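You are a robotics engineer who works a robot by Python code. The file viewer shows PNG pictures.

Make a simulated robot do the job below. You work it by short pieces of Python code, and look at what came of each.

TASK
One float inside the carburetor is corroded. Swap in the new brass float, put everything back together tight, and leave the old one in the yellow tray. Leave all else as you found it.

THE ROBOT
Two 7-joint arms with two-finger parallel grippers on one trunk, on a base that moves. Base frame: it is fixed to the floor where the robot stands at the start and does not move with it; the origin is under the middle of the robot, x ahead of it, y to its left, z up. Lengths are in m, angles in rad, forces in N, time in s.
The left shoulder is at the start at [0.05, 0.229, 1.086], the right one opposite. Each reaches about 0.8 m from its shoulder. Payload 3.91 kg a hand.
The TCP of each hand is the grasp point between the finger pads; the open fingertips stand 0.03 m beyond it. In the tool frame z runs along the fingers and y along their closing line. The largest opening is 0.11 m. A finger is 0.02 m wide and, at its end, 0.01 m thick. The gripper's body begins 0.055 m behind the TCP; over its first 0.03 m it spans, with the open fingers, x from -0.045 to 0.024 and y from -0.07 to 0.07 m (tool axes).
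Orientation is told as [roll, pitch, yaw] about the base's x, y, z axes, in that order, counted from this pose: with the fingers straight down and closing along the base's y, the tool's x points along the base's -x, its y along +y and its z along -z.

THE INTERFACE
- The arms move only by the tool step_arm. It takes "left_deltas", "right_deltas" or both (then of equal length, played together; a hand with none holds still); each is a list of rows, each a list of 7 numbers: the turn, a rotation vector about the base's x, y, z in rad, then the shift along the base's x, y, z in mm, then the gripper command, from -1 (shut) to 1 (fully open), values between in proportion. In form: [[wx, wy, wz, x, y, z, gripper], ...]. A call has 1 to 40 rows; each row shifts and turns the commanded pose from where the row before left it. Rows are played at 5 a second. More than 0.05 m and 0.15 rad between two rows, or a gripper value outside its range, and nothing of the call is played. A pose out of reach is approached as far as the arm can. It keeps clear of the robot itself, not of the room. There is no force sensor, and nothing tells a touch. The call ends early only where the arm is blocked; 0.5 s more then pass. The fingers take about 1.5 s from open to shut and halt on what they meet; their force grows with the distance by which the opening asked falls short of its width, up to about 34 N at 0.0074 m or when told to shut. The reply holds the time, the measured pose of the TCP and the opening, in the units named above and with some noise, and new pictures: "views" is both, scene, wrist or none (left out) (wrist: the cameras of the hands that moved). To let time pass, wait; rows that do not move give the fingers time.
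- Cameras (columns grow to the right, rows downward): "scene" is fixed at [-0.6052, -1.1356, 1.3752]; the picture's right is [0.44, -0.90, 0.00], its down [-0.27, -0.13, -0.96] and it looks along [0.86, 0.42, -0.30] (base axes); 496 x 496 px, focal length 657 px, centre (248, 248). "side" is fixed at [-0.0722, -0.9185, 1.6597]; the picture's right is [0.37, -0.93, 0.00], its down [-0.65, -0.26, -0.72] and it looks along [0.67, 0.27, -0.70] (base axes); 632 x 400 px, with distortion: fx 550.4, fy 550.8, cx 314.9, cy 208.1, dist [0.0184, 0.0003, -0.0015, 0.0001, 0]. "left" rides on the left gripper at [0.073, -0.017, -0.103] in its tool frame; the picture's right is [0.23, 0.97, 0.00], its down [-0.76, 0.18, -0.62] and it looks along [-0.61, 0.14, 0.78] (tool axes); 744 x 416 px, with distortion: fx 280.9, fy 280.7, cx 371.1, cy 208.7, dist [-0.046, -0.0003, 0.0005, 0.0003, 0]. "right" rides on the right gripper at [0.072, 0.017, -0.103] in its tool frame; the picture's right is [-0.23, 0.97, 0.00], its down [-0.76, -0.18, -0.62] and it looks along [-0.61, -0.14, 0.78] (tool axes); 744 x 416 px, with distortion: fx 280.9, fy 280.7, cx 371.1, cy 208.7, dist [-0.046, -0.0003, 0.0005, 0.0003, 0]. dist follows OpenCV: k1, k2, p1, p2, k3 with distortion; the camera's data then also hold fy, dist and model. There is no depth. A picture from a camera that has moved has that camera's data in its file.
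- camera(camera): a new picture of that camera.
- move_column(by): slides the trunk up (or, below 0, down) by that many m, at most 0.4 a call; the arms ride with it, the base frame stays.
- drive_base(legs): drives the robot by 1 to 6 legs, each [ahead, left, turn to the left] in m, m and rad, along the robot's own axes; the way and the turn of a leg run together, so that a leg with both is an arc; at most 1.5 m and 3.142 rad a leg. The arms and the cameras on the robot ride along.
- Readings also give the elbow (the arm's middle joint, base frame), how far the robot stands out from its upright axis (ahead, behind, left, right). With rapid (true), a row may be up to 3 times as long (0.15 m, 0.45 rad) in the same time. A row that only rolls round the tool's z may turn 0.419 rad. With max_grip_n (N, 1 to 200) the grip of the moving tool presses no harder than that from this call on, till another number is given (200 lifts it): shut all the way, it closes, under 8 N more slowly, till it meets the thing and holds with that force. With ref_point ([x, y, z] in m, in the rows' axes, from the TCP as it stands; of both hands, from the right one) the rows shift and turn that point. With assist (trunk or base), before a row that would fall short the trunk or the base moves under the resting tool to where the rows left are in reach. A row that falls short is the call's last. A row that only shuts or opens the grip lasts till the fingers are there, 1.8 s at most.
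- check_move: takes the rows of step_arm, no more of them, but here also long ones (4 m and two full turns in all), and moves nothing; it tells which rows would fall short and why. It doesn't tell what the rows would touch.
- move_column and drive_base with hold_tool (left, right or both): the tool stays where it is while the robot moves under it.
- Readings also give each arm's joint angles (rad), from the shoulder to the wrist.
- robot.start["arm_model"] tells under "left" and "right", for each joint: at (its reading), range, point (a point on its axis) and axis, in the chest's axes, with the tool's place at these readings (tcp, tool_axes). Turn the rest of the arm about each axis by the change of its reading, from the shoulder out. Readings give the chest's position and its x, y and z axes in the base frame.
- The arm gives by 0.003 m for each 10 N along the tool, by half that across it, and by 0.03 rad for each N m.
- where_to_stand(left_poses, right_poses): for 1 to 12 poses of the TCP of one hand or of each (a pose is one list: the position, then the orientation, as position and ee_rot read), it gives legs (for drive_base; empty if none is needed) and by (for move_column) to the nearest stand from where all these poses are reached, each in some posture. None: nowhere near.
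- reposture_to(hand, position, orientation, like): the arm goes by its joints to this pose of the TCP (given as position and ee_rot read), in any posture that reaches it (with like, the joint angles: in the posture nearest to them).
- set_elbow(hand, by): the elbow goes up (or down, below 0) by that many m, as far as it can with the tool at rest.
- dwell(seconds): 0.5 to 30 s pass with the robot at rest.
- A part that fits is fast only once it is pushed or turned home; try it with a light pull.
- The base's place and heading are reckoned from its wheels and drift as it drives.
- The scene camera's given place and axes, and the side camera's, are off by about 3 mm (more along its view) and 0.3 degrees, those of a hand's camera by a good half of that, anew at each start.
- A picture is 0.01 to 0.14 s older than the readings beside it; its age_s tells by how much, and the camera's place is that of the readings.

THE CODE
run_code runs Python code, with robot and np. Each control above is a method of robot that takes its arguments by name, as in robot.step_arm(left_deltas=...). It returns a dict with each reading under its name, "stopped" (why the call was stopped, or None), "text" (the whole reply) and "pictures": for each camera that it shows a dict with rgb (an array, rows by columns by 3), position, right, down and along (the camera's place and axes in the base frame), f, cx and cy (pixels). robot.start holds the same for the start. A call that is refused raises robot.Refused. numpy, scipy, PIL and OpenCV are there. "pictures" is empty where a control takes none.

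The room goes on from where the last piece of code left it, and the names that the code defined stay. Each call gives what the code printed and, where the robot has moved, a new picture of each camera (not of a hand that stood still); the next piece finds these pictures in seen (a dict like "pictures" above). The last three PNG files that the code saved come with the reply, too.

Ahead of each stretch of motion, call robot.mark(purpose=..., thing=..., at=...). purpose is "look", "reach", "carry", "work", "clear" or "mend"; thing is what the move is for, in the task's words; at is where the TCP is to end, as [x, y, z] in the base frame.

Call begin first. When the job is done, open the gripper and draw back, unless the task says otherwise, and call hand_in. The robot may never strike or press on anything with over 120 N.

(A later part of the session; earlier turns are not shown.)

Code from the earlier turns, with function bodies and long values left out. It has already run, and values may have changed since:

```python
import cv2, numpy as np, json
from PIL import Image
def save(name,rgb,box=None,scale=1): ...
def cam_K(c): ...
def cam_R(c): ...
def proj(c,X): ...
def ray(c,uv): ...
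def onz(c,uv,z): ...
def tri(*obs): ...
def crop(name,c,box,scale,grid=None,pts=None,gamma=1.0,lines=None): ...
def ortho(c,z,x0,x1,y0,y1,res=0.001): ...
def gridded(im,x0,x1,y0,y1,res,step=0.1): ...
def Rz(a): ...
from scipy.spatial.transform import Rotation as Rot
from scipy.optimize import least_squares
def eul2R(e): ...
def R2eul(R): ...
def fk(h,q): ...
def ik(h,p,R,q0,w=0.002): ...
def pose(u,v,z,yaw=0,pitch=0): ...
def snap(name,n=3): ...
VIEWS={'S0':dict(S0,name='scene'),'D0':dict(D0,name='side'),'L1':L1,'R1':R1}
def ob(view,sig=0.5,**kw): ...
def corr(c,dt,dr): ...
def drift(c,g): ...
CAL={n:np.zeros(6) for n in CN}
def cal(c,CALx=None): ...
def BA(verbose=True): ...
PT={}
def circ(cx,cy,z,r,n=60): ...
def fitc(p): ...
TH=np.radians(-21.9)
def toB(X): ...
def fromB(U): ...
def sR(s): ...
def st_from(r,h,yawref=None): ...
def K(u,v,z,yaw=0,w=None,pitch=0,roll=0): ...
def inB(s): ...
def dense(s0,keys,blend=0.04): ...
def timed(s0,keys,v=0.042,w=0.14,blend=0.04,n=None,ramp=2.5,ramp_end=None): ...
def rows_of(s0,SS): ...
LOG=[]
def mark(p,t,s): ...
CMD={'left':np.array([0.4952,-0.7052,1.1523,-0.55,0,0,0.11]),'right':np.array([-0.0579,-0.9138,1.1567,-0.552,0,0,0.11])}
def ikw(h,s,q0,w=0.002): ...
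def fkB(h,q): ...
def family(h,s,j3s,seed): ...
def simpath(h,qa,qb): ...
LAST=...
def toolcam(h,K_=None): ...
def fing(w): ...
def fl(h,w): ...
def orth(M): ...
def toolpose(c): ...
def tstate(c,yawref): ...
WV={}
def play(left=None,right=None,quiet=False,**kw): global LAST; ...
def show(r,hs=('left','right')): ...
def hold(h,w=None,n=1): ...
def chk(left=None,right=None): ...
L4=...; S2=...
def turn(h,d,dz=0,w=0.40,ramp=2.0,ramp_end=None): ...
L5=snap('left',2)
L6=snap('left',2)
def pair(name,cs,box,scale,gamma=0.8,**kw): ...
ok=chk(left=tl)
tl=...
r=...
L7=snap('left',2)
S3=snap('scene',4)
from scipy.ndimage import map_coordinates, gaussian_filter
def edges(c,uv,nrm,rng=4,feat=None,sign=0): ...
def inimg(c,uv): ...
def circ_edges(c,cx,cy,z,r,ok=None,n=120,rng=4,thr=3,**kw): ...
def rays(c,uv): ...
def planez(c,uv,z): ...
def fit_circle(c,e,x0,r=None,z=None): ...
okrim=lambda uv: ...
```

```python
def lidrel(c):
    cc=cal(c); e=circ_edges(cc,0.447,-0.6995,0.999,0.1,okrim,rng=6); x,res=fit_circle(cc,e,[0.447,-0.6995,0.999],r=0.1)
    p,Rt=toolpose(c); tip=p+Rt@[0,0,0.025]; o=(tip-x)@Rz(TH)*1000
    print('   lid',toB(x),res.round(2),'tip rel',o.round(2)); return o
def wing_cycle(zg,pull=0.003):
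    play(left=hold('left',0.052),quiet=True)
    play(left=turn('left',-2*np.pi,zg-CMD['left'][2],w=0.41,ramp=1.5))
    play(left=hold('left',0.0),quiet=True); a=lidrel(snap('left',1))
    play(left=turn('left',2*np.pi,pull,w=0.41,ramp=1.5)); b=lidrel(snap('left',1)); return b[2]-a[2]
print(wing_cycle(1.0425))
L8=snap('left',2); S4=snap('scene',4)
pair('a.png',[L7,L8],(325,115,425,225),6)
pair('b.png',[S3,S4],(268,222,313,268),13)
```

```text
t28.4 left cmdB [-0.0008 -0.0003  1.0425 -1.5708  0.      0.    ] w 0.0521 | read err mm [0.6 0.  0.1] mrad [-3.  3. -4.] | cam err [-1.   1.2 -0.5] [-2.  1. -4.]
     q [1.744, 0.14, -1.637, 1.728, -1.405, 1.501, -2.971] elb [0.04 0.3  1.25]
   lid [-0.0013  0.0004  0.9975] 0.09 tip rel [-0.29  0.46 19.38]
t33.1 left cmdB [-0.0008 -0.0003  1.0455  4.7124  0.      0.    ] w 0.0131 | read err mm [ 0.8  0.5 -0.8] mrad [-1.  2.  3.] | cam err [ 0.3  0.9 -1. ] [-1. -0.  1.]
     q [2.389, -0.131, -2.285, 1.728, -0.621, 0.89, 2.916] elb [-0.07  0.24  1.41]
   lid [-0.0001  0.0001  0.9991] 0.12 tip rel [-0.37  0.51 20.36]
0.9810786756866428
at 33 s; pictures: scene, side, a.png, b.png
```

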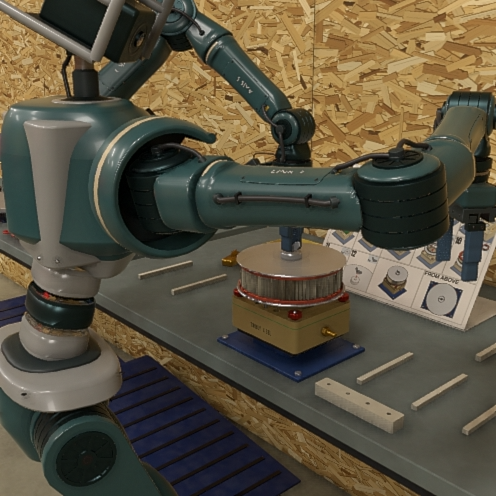

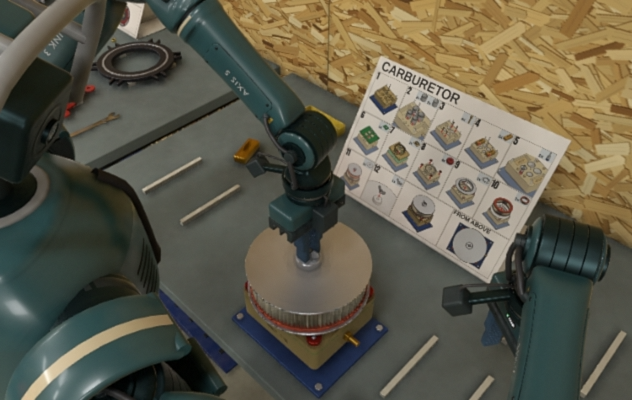

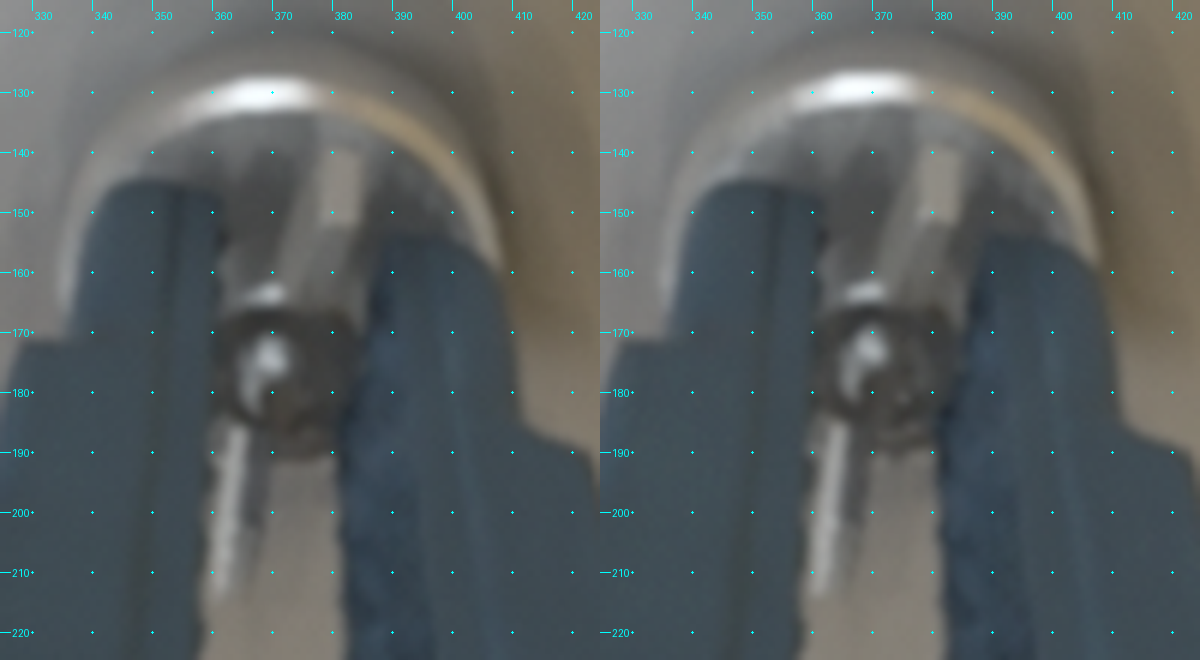

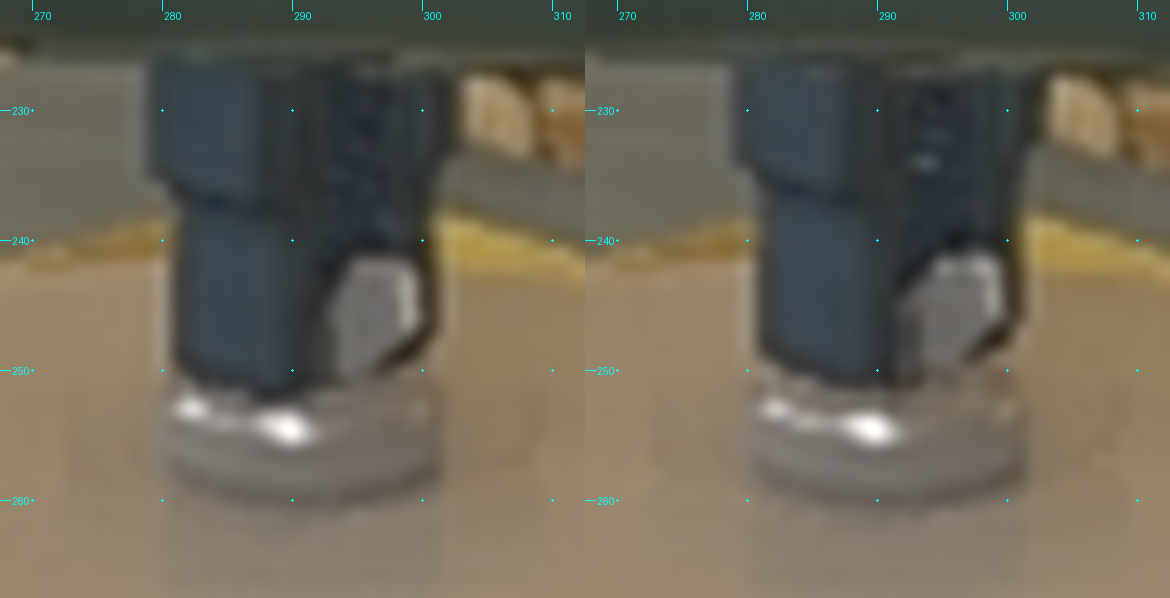

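```python
nturn=2
for k in range(3):
    d=wing_cycle(1.0415+0.001*nturn); nturn+=1; print('turn',nturn,'rise',round(d,2))
    if d>1.7 or d<0.5: break
L9=snap('left',2); S5=snap('scene',4)
pair('a.png',[L8,L9],(325,115,425,225),6)
pair('b.png',[S4,S5],(268,222,313,268),13)
```

```text
t37.8 left cmdB [-0.0008 -0.0003  1.0435 -1.5708  0.      0.    ] w 0.0522 | read err mm [0.5 0.7 1.8] mrad [ 2.  1. -2.] | cam err [ 0.4 -0.3  2.7] [ 2.  0. -3.]
     q [1.759, 0.138, -1.637, 1.724, -1.391, 1.501, -2.969] elb [0.03 0.3  1.25]
   lid [ 0.0002 -0.001   0.9996] 0.09 tip rel [-0.36  0.38 21.64]
t42.5 left cmdB [-0.0008 -0.0003  1.0465  4.7124  0.      0.    ] w 0.013 | read err mm [ 0.9  0.8 -0.2] mrad [ 4.  5. -1.] | cam err [1.2 0.3 0.1] [5. 3. 1.]
     q [2.384, -0.119, -2.272, 1.728, -0.639, 0.902, 2.932] elb [-0.06  0.24  1.41]
   lid [ 0.0008 -0.0005  0.9991] 0.11 tip rel [-0.43  0.44 22.56]
turn 3 rise 0.92
t47.2 left cmdB [-0.0008 -0.0003  1.0445 -1.5708  0.      0.    ] w 0.052 | read err mm [ 0.5 -0.3  1.8] mrad [-2. -0. -4.] | cam err [-0.7  0.4  3.6] [-1.  1. -5.]
     q [1.745, 0.14, -1.621, 1.724, -1.4, 1.518, -2.969] elb [0.03 0.3  1.25]
   lid [-0.0004  0.0002  0.9996] 0.14 tip rel [-0.29  0.83 23.08]
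t51.9 left cmdB [-0.0008 -0.0003  1.0475  4.7124  0.      0.    ] w 0.013 | read err mm [ 0.6  1.2 -0.2] mrad [ 2. -4.  0.] | cam err [1.2 0.4 1.3] [ 3. -4.  2.]
     q [2.367, -0.108, -2.253, 1.724, -0.672, 0.923, 2.955] elb [-0.06  0.24  1.41]
   lid [ 0.0009 -0.0005  0.9996] 0.09 tip rel [-0.48  0.66 24.22]
turn 4 rise 1.14
t56.6 left cmdB [-0.0008 -0.0003  1.0455 -1.5708  0.      0.    ] w 0.0517 | read err mm [ 1.5 -0.5  3.3] mrad [-4.  3. -1.] | cam err [-0.3  0.6  3.3] [-5.  1.  0.]
     q [1.747, 0.141, -1.616, 1.724, -1.401, 1.524, -2.972] elb [0.04 0.3  1.25]
   lid [ 0.0008 -0.0006  0.9989] 0.1 tip rel [-0.49  1.14 24.82]
t61.3 left cmdB [-0.0008 -0.0003  1.0485  4.7124  0.      0.    ] w 0.0132 | read err mm [ 0.3 -0.2  2.8] mrad [1. 4. 4.] | cam err [0.2 0.3 3.4] [4. 3. 2.]
     q [2.363, -0.091, -2.234, 1.726, -0.691, 0.941, 2.969] elb [-0.06  0.25  1.41]
   lid [ 0.0003 -0.0007  0.9989] 0.11 tip rel [-0.85  0.54 28.  ]
turn 5 rise 3.18
at 61 s; pictures: scene, left, side, a.png, b.png
```

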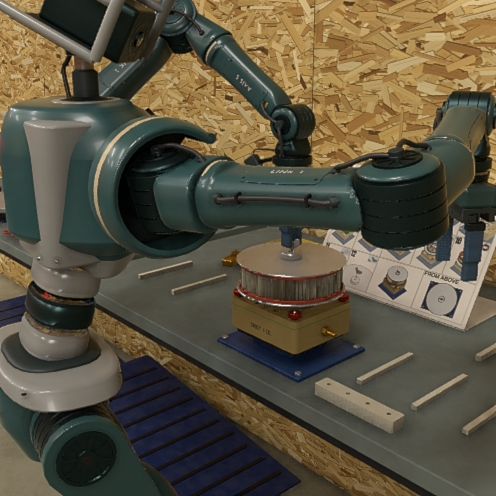

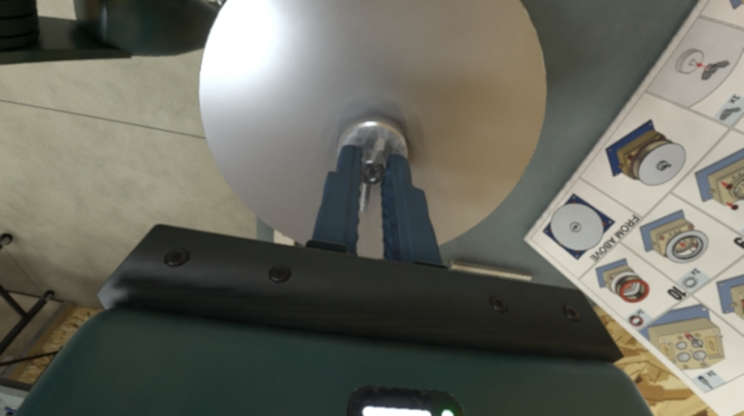

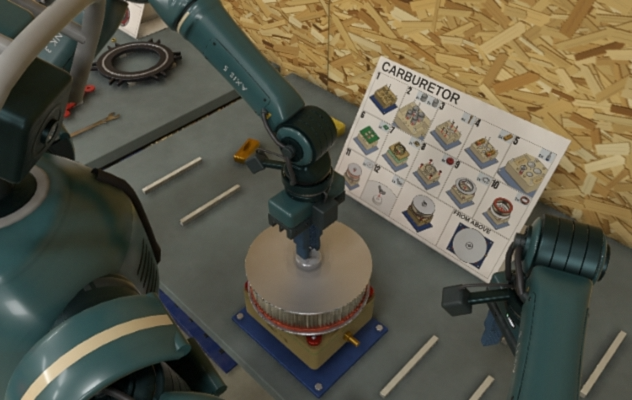

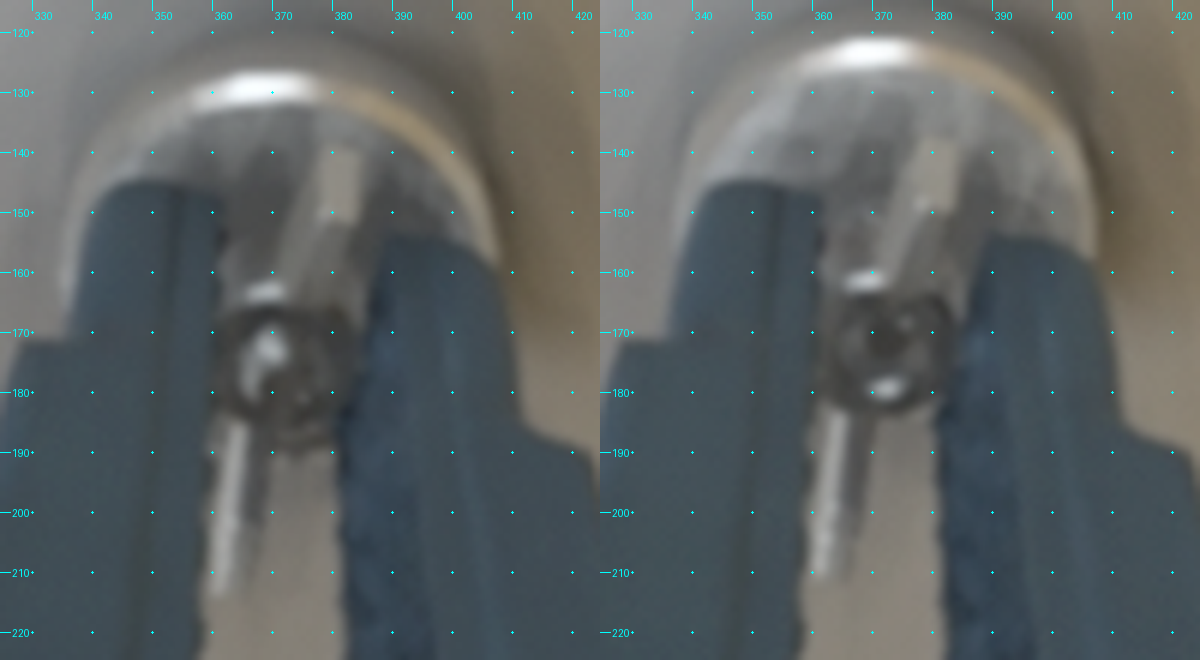

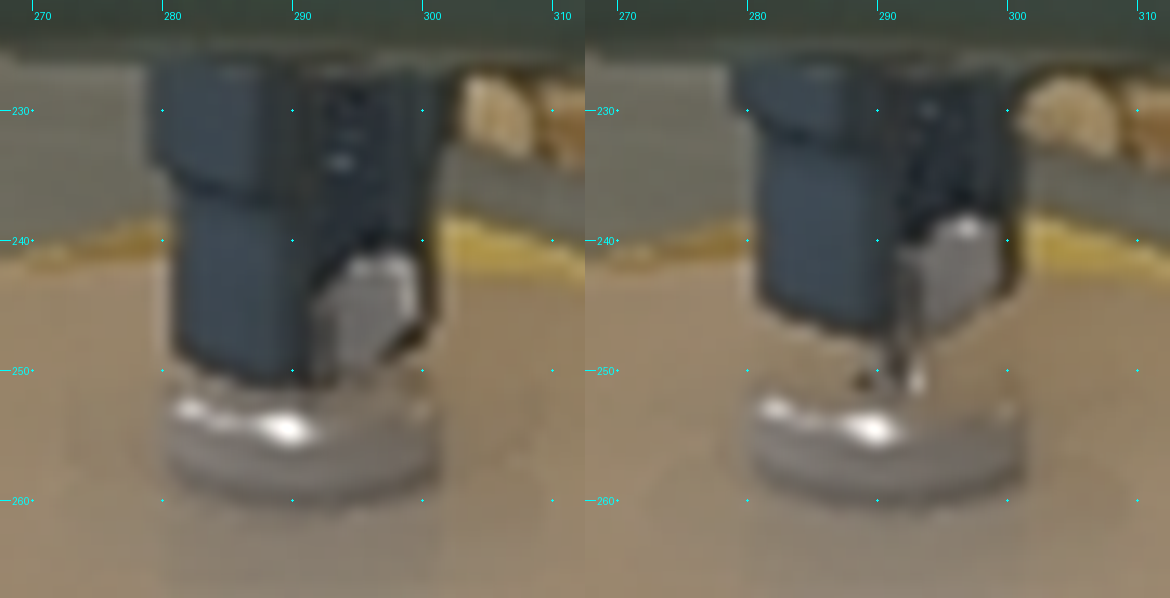

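```python
RES={'left':[np.zeros(3),np.eye(3)],'right':[np.zeros(3),np.eye(3)]}
def qrows(h,SS):
    p=CMD[h][:3]+RES[h][0]; R=RES[h][1]@sR(CMD[h]); out=[]
    for b in SS:
        dp=np.round((b[:3]-p)*1000,1); dr=np.round(Rot.from_matrix(sR(b)@R.T).as_rotvec(),3)
        p=p+dp/1000; R=Rot.from_rotvec(dr).as_matrix()@R
        out.append([float(x) for x in np.r_[dr,dp,round(float(np.clip(2*b[6]/0.11-1,-1,1)),3)]])
    return out,[p-SS[-1][:3],R@sR(SS[-1]).T]
def play(left=None,right=None,quiet=False,**kw):
    global LAST
    tr={h:np.atleast_2d(x) for h,x in (('left',left),('right',right)) if x is not None}
    n=max(len(x) for x in tr.values())
    for h in tr: tr[h]=np.r_[tr[h],np.repeat(tr[h][-1:],n-len(tr[h]),0)]
    for i in range(0,n,40):
        q={h:qrows(h,tr[h][i:i+40]) for h in tr}
        r=robot.step_arm(**{h+'_deltas':q[h][0] for h in tr},views='wrist',**kw); LAST=r
        for h in tr:
            CMD[h]=tr[h][i:i+40][-1].copy(); RES[h]=q[h][1]
            if h in r['pictures']: WV[h]=dict(r['pictures'][h],name=h)
        LOG.append((r['clock'],{h:(CMD[h].copy(),st_from(r,h,CMD[h][3]),tstate(WV[h],CMD[h][3]) if h in WV else None) for h in tr}))
        if r['stopped'] or 'out of reach' in r['text']:
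            print(r['text']); globals()['PLAYED']={h:tr[h][i:i+40] for h in tr}; raise RuntimeError('stopped')
    if not quiet: show(r,tuple(tr))
    return r
CMD['left'][2]+=0.0033
REC={'wing_free':CMD['left'].copy()}; WING_IN_HAND=L9
def seq(s0,*parts):
    out=[];s=s0
    for keys,kw in parts:
        t=timed(s,keys,**kw); out.append(t); s=t[-1]
    return np.concatenate(out)
def timed(s0,keys,v=0.042,w=0.14,blend=0.04,n=None,ramp=2.5,ramp_end=None,slow0=None,slow1=None):
    # slow0/slow1=(distance,speed per row): creep over the first/last stretch
    D=dense(s0,keys,blend); d=np.diff(D,axis=0); dl=np.linalg.norm(d[:,:3],axis=1); L=np.cumsum(dl)-dl/2
    vv=np.full(len(d),float(v))
    if slow0: vv=np.minimum(vv,np.sqrt(slow0[1]**2+2*0.012*np.maximum(L-slow0[0],0)))
    if slow1: vv=np.minimum(vv,np.sqrt(slow1[1]**2+2*0.010*np.maximum(dl.sum()-L-slow1[0],0)))
    c=np.maximum.reduce([dl/vv,np.linalg.norm(d[:,3:6],axis=1)/w,np.full(len(d),1e-7)])
    S=np.r_[0,np.cumsum(c)]; re=ramp if ramp_end is None else ramp_end
    if slow0: ramp=1.
    if slow1: re=1.
    def prof(n):
        i=np.arange(n)+.5; return np.minimum(1,np.minimum(i/ramp,(n-i)/re))
    m=1
    while prof(m).sum()<S[-1]: m+=1
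    if n: m=max(m,n)
    p=prof(m); t=np.cumsum(p)/p.sum()*S[-1]
    return np.array([np.interp(t,S,D[:,j]) for j in range(7)]).T
u0,v0=inB(CMD['left'])[:2]
tl=timed(CMD['left'],[K(u0,v0,1.095,1.5*np.pi),K(-0.015,0.24,1.085,1.15*np.pi),K(-0.02,0.30,0.95,np.pi),K(-0.02,0.30,0.858,np.pi)],blend=[0.022,0.08,0.05],slow0=(0.012,0.008),slow1=(0.008,0.006))
print(len(tl))
if chk(left=tl):
    mark('carry','wing nut',tl[-1]); play(left=tl)
    L10=snap('left',2); S6=snap('scene',4); D6=snap('side',4)
    pair('a.png',[L9,L10],(325,115,425,225),6)
    c=cal(S6); p=proj(c,fromB([-0.02,0.30,0.825])).astype(int); crop('b.png',c,(p[0]-25,p[1]-35,p[0]+25,p[1]+15),16,10)
```

```text
21
t65.8 left cmdB [-0.02    0.3     0.858   3.1416  0.      0.    ] w 0.0132 | read err mm [0.6 1.  0.3] mrad [4. 1. 2.] | cam err [-0.1 -0.1  0.4] [5. 2. 0.]
     q [1.635, 1.086, -2.213, 2.286, -1.957, 1.117, 1.452] elb [-0.07  0.56  1.18]
at 66 s; pictures: scene, left, side, a.png, b.png
```

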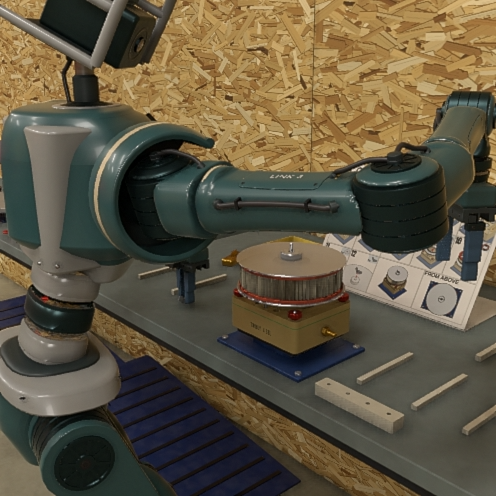

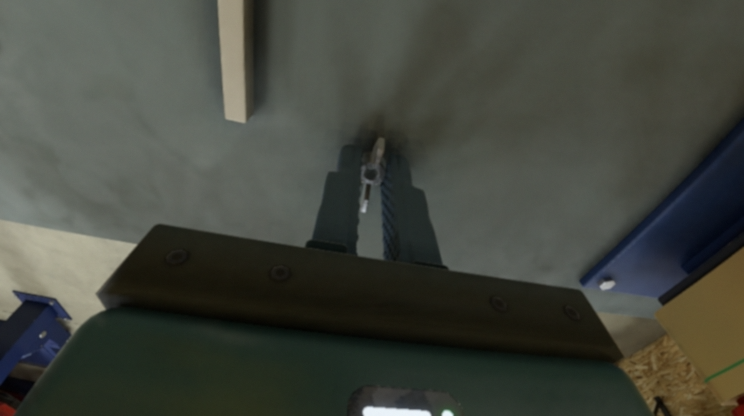

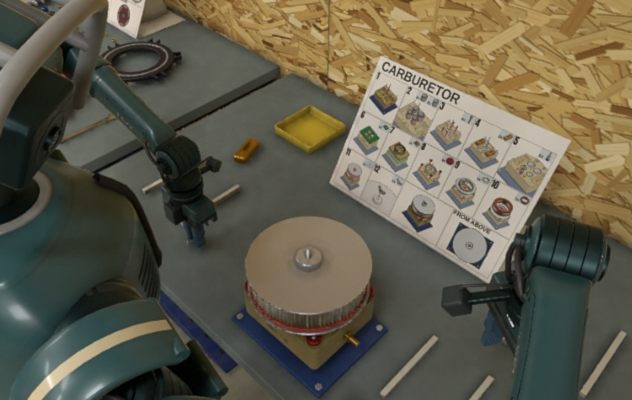

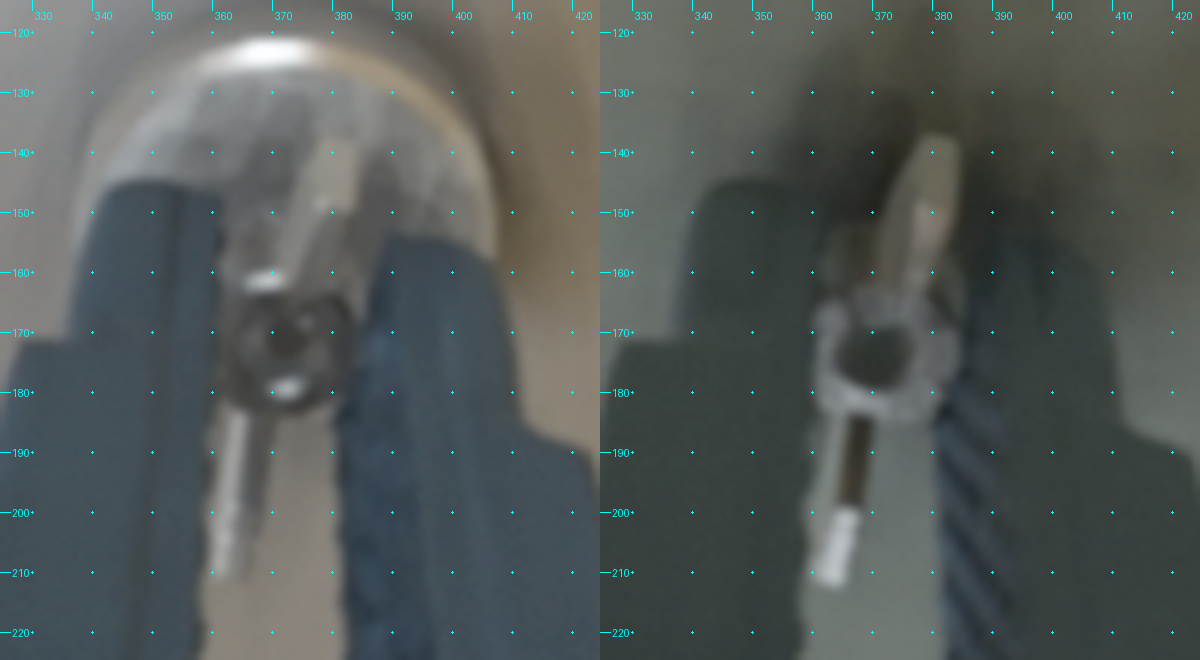

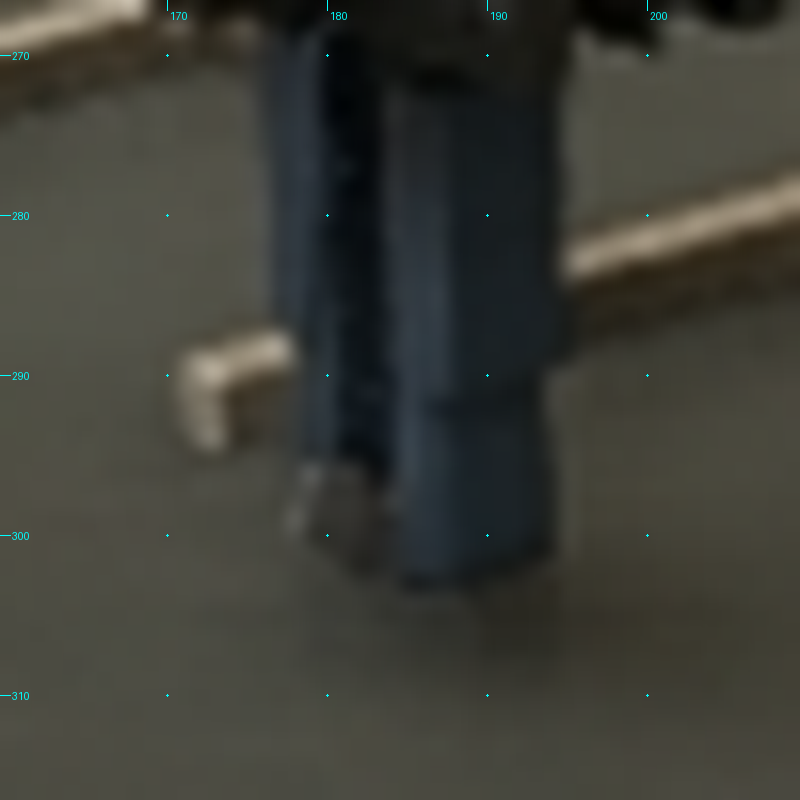

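```python
crop('a.png',L10,(200,60,290,140),11,10,pts=proj(cal(L10),[PT['A2n'],PT['A2n']-[0,0,.01]]),gamma=0.7)
crop('b.png',L10,(565,235,665,315),10,10,pts=proj(cal(L10),[PT['boltL']]),gamma=0.6)
crop('c.png',S6,(270,232,310,266),22,10,pts=proj(cal(S6),[PT['stud']]))
```

```text
at 66 s; pictures: a.png, b.png, c.png
```

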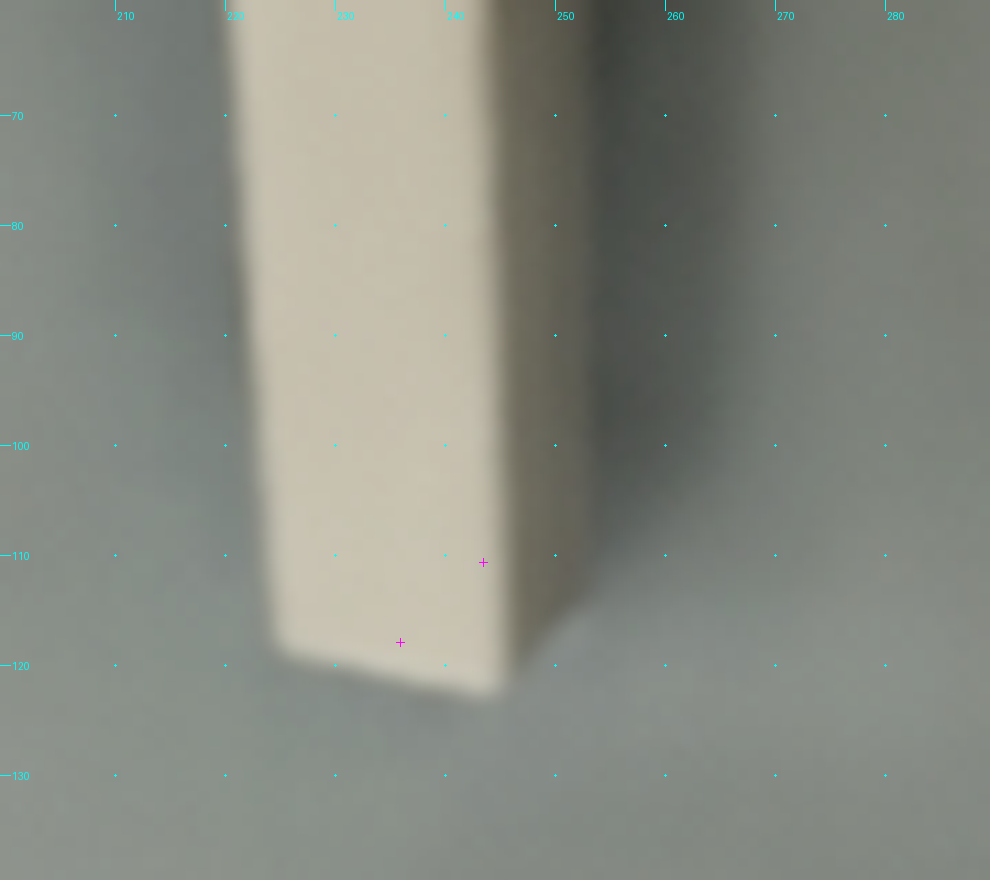

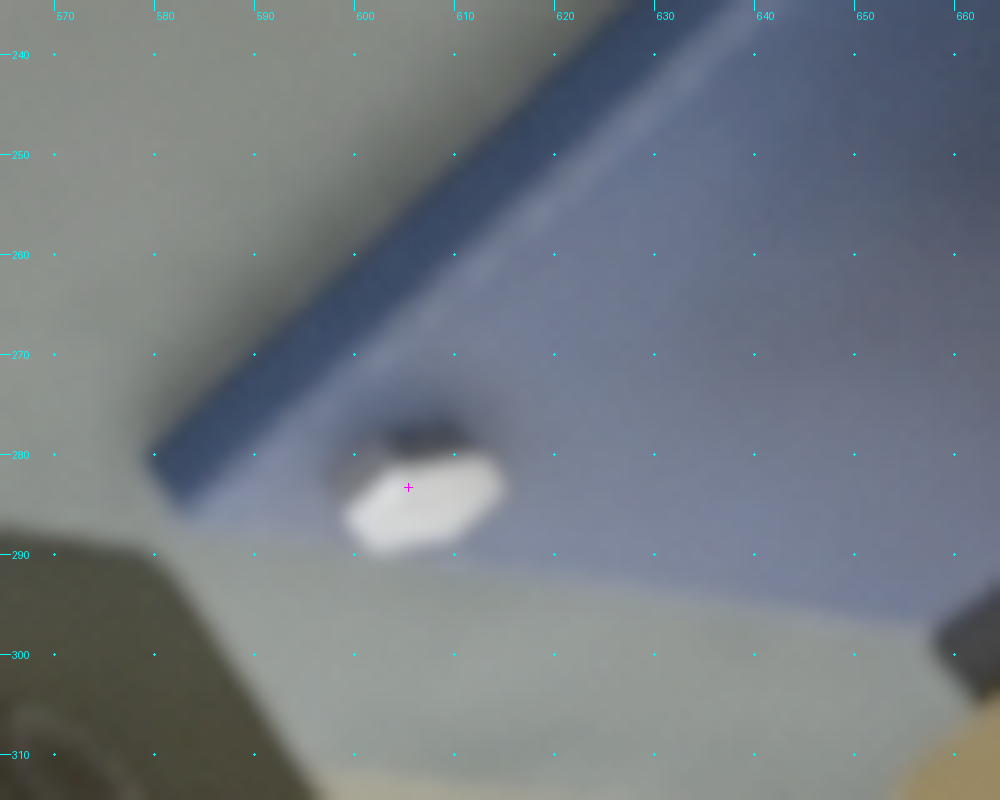

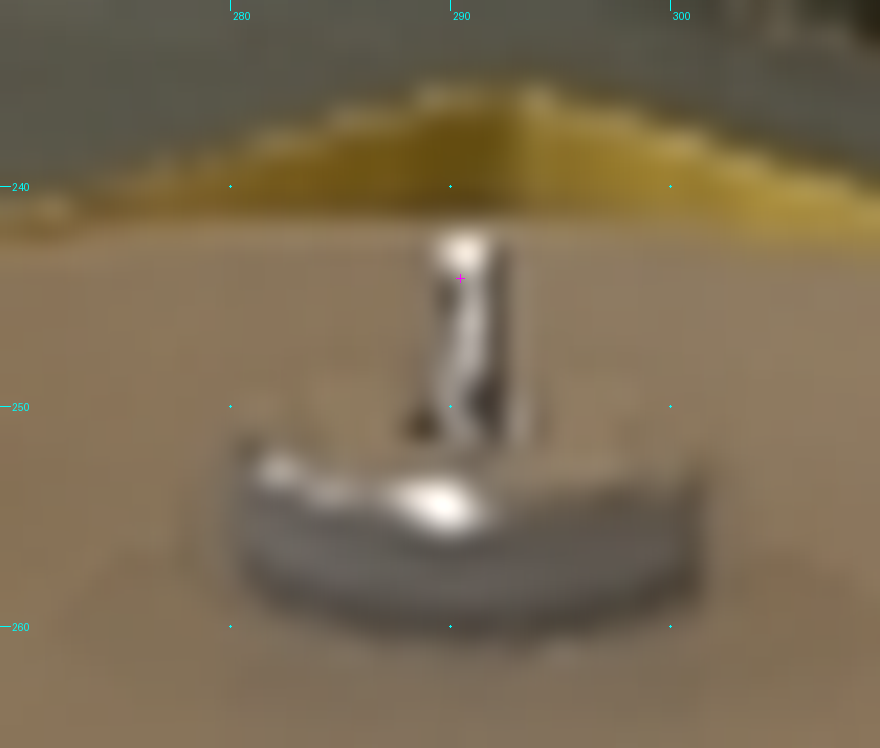

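```python
VIEWS['L10']=L10; ob('L10',sig=0.8,A2n=(235,121),boltL=(607,284.8))
BA(False); print({k:(v*1000).round(1) for k,v in CAL.items()}); print({k:toB(PT[k]) for k in ('A2n','boltL','stud','nutF','B1f')})
play(left=timed(CMD['left'],[K(-0.02,0.30,0.8555,np.pi)],v=0.003,ramp=1))
mark('clear','wing nut',K(-0.02,0.30,0.95))
play(left=hold('left',0.028)); REC['wing_rest']=CMD['left'].copy()
L11=snap('left',2); pair('a.png',[L10,L11],(325,115,425,225),6,gamma=0.6)
```

```text
{'scene': array([-0.2,  0.2,  1. , -5.1,  0.6,  3. ]), 'side': array([ 0.2, -0.3, -2.2, -0.4,  0.6, -4. ]), 'left': array([ 0.3, -0.8, -0.6,  0.9, -1.7,  0.9]), 'right': array([-1. ,  0.7,  0.7, -0.6,  0.7, -2.3]), 'g': array([0. , 1.7, 4. ])}
{'A2n': array([-0.0089,  0.3688,  0.832 ]), 'boltL': array([-0.0776,  0.0974,  0.833 ]), 'stud': array([-0.0006, -0.    ,  1.0239]), 'nutF': array([-0.064 , -0.0742,  0.9342]), 'B1f': array([ 0.1336, -0.1809,  0.8313])}
t66.9 left cmdB [-0.02    0.3     0.8555  3.1416  0.      0.    ] w 0.0132 | read err mm [ 0.6 -0.1 -0.1] mrad [2. 2. 2.] | cam err [ 0.5 -0.9  1. ] [3. 3. 2.]
     q [1.593, 1.091, -2.173, 2.279, -1.963, 1.131, 1.445] elb [-0.07  0.56  1.18]
t67.5 left cmdB [-0.02    0.3     0.8555  3.1416  0.      0.    ] w 0.0281 | read err mm [ 0.7 -0.2 -0.2] mrad [2. 2. 2.] | cam err [ 0.5 -1.1  0.9] [3. 3. 2.]
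     q [1.595, 1.091, -2.175, 2.279, -1.963, 1.131, 1.445] elb [-0.07  0.56  1.18]
at 68 s; pictures: scene, left, side, a.png
```

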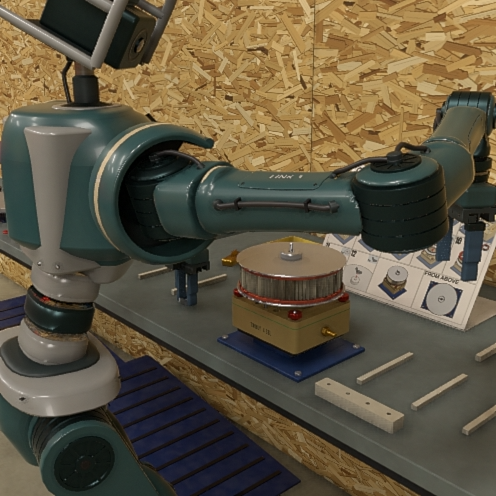

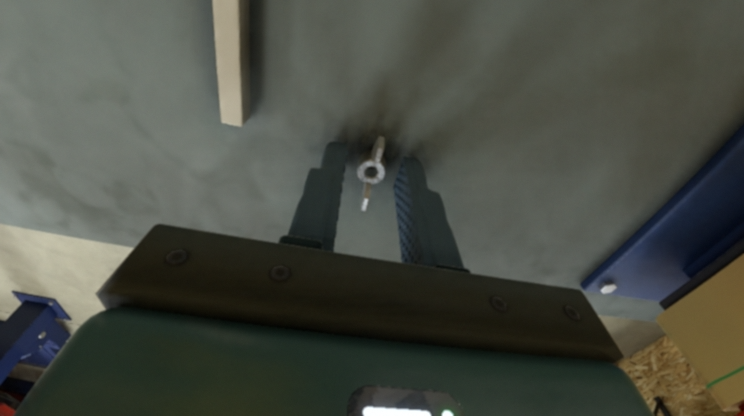

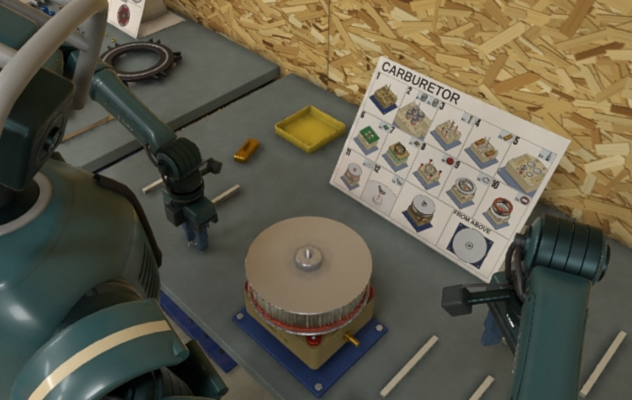

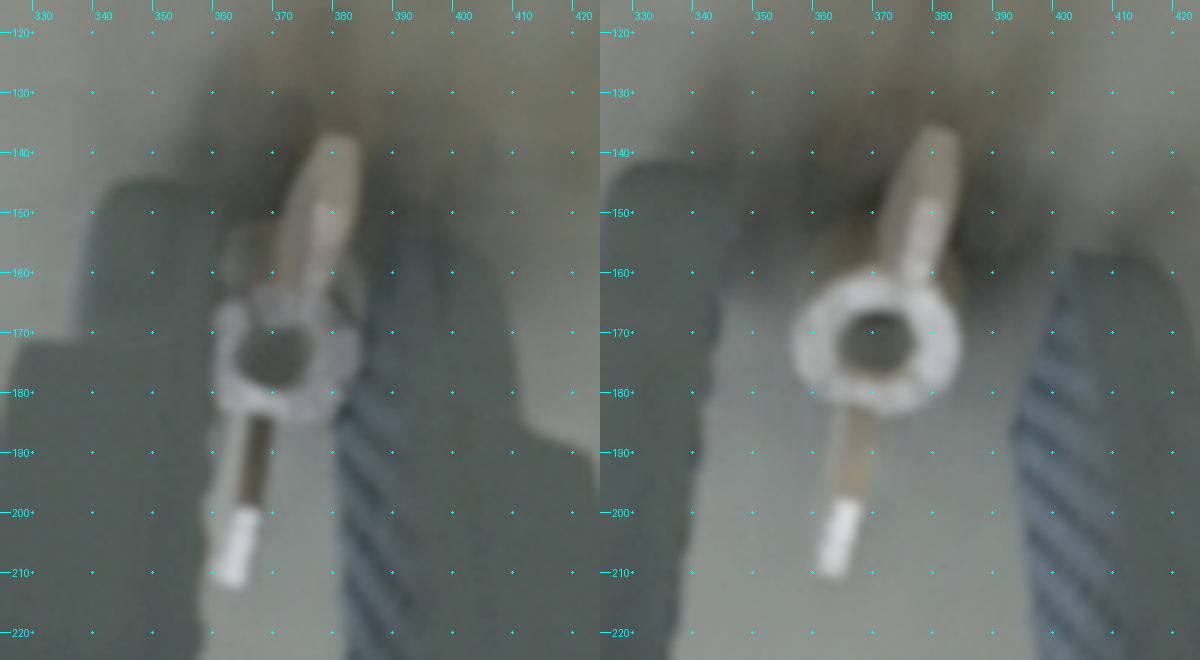

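```python
tl=timed(CMD['left'],[K(-0.02,0.30,0.95,np.pi,0.028),K(-0.015,0.22,1.085,0.9*np.pi,0.04),K(-0.0006,-0.0003,1.09,0.75*np.pi,0.056),K(-0.0006,-0.0003,1.0305,0.75*np.pi)],blend=[0.04,0.08,0.03],slow0=(0.01,0.012),slow1=(0.01,0.008))
print(len(tl))
if chk(left=tl):
    mark('reach','air cleaner lid',tl[-1]); play(left=tl)
    L12=snap('left',2); S7=snap('scene',4); lidrel(L12)
    crop('a.png',L12,(280,100,470,230),6,10)
    crop('b.png',S7,(260,220,325,275),16,10)
```

```text
17
t71.2 left cmdB [-0.0006 -0.0003  1.0305  2.3562  0.      0.    ] w 0.056 | read err mm [0.4 0.5 0.4] mrad [ 6. -1. -4.] | cam err [-0.6  0.4 -1.3] [ 7. -1. -4.]
     q [1.834, 0.12, -1.765, 1.73, -1.335, 1.377, 0.951] elb [0.03 0.29 1.28]
   lid [-0.0011  0.0002  0.9978] 0.08 tip rel [-0.06 -0.02  6.48]
at 71 s; pictures: scene, left, side, a.png, b.png
```

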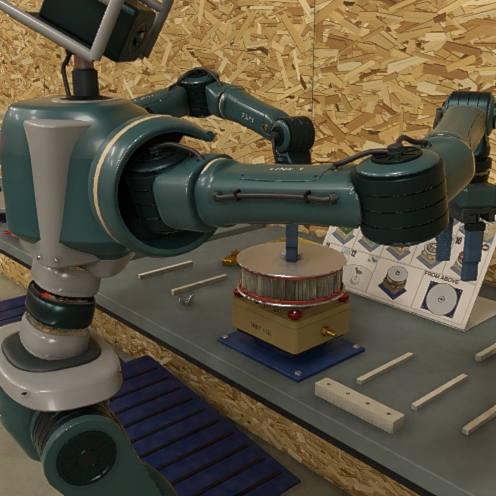

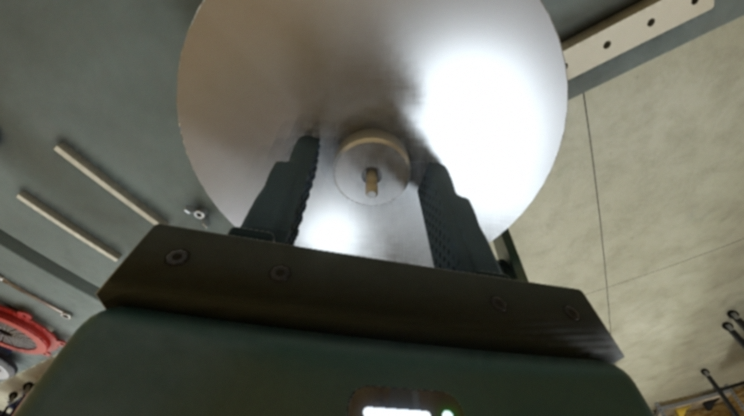

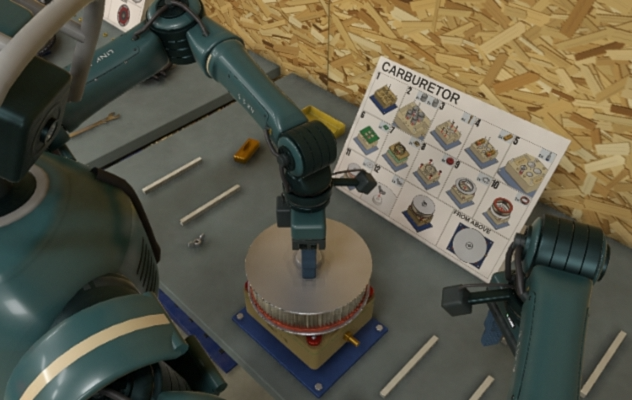

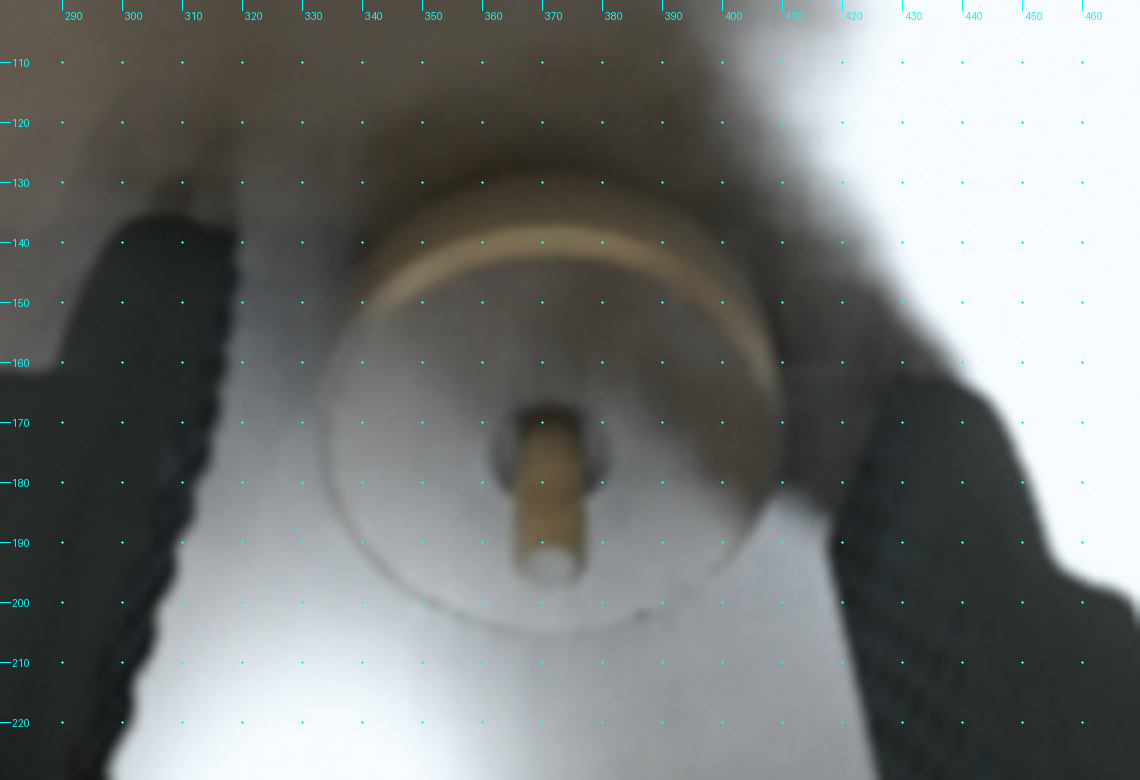

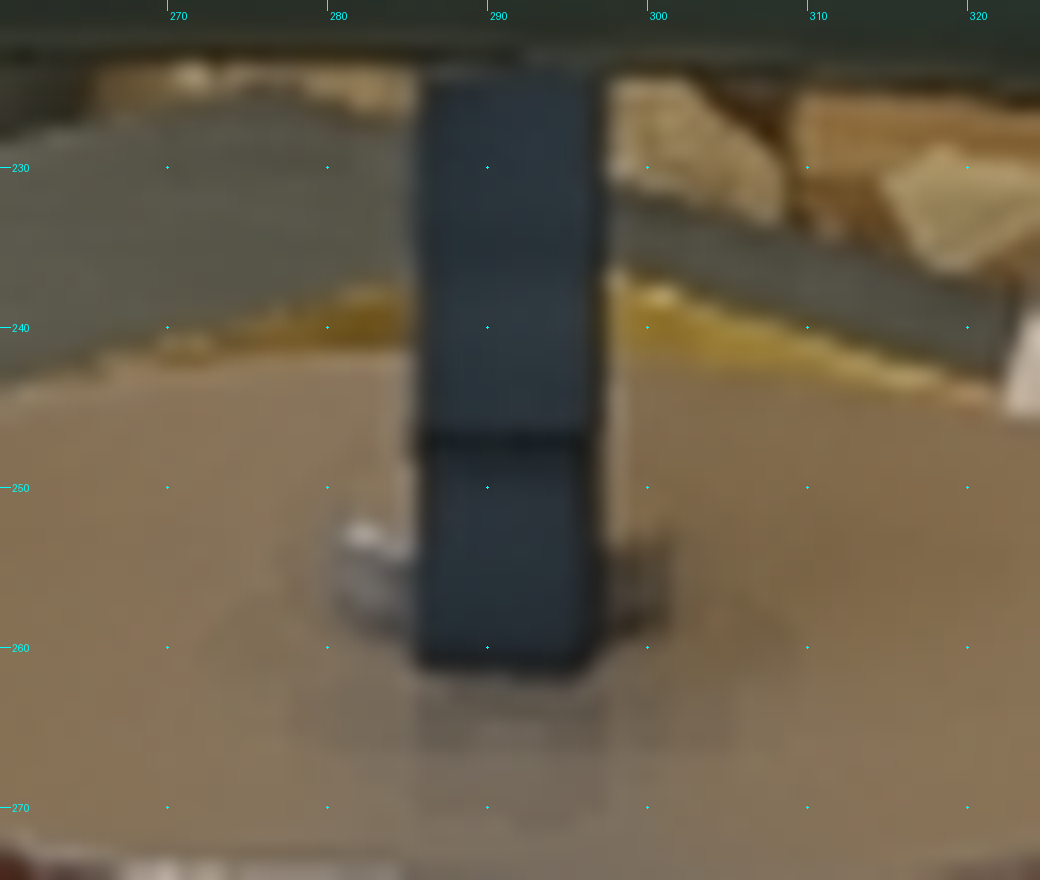

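```python
play(left=hold('left',0.0)); REC['lid_home']=CMD['left'].copy(); LID0=snap('left',2); lidrel(LID0)
if 0.034<LAST['left_width']<0.043:
    s=CMD['left'].copy(); s[2]+=0.052
    mark('carry','air cleaner lid',K(0.165,0.232,0.856))
    play(left=timed(CMD['left'],[s],v=0.014,ramp=2,ramp_end=1))
    L13=snap('left',2); S8=snap('scene',3)
    pair('a.png',[LID0,L13],(320,115,425,225),5.5)
    crop('b.png',S8,(220,195,365,325),7,10)
```

```text
t72.0 left cmdB [-0.0006 -0.0003  1.0305  2.3562  0.      0.    ] w 0.0398 | read err mm [ 0.3  0.4 -0.6] mrad [-4. -3. -2.] | cam err [-0.2  1.5  0.3] [-2. -4. -2.]
     q [1.834, 0.122, -1.763, 1.731, -1.337, 1.377, 0.941] elb [0.03 0.29 1.28]
   lid [-0.0007  0.0011  0.9993] 0.1 tip rel [-0.03  0.15  6.5 ]
t73.7 left cmdB [-0.0006 -0.0003  1.0825  2.3562  0.      0.    ] w 0.0102 | read err mm [ 0.9  0.3 -0.7] mrad [-2. -3. -2.] | cam err [ 0.4  0.1 -0.5] [-0. -5. -2.]
     q [1.909, 0.133, -1.682, 1.703, -1.248, 1.466, 0.918] elb [0.02 0.3  1.3 ]
at 74 s; pictures: scene, left, side, a.png, b.png
```

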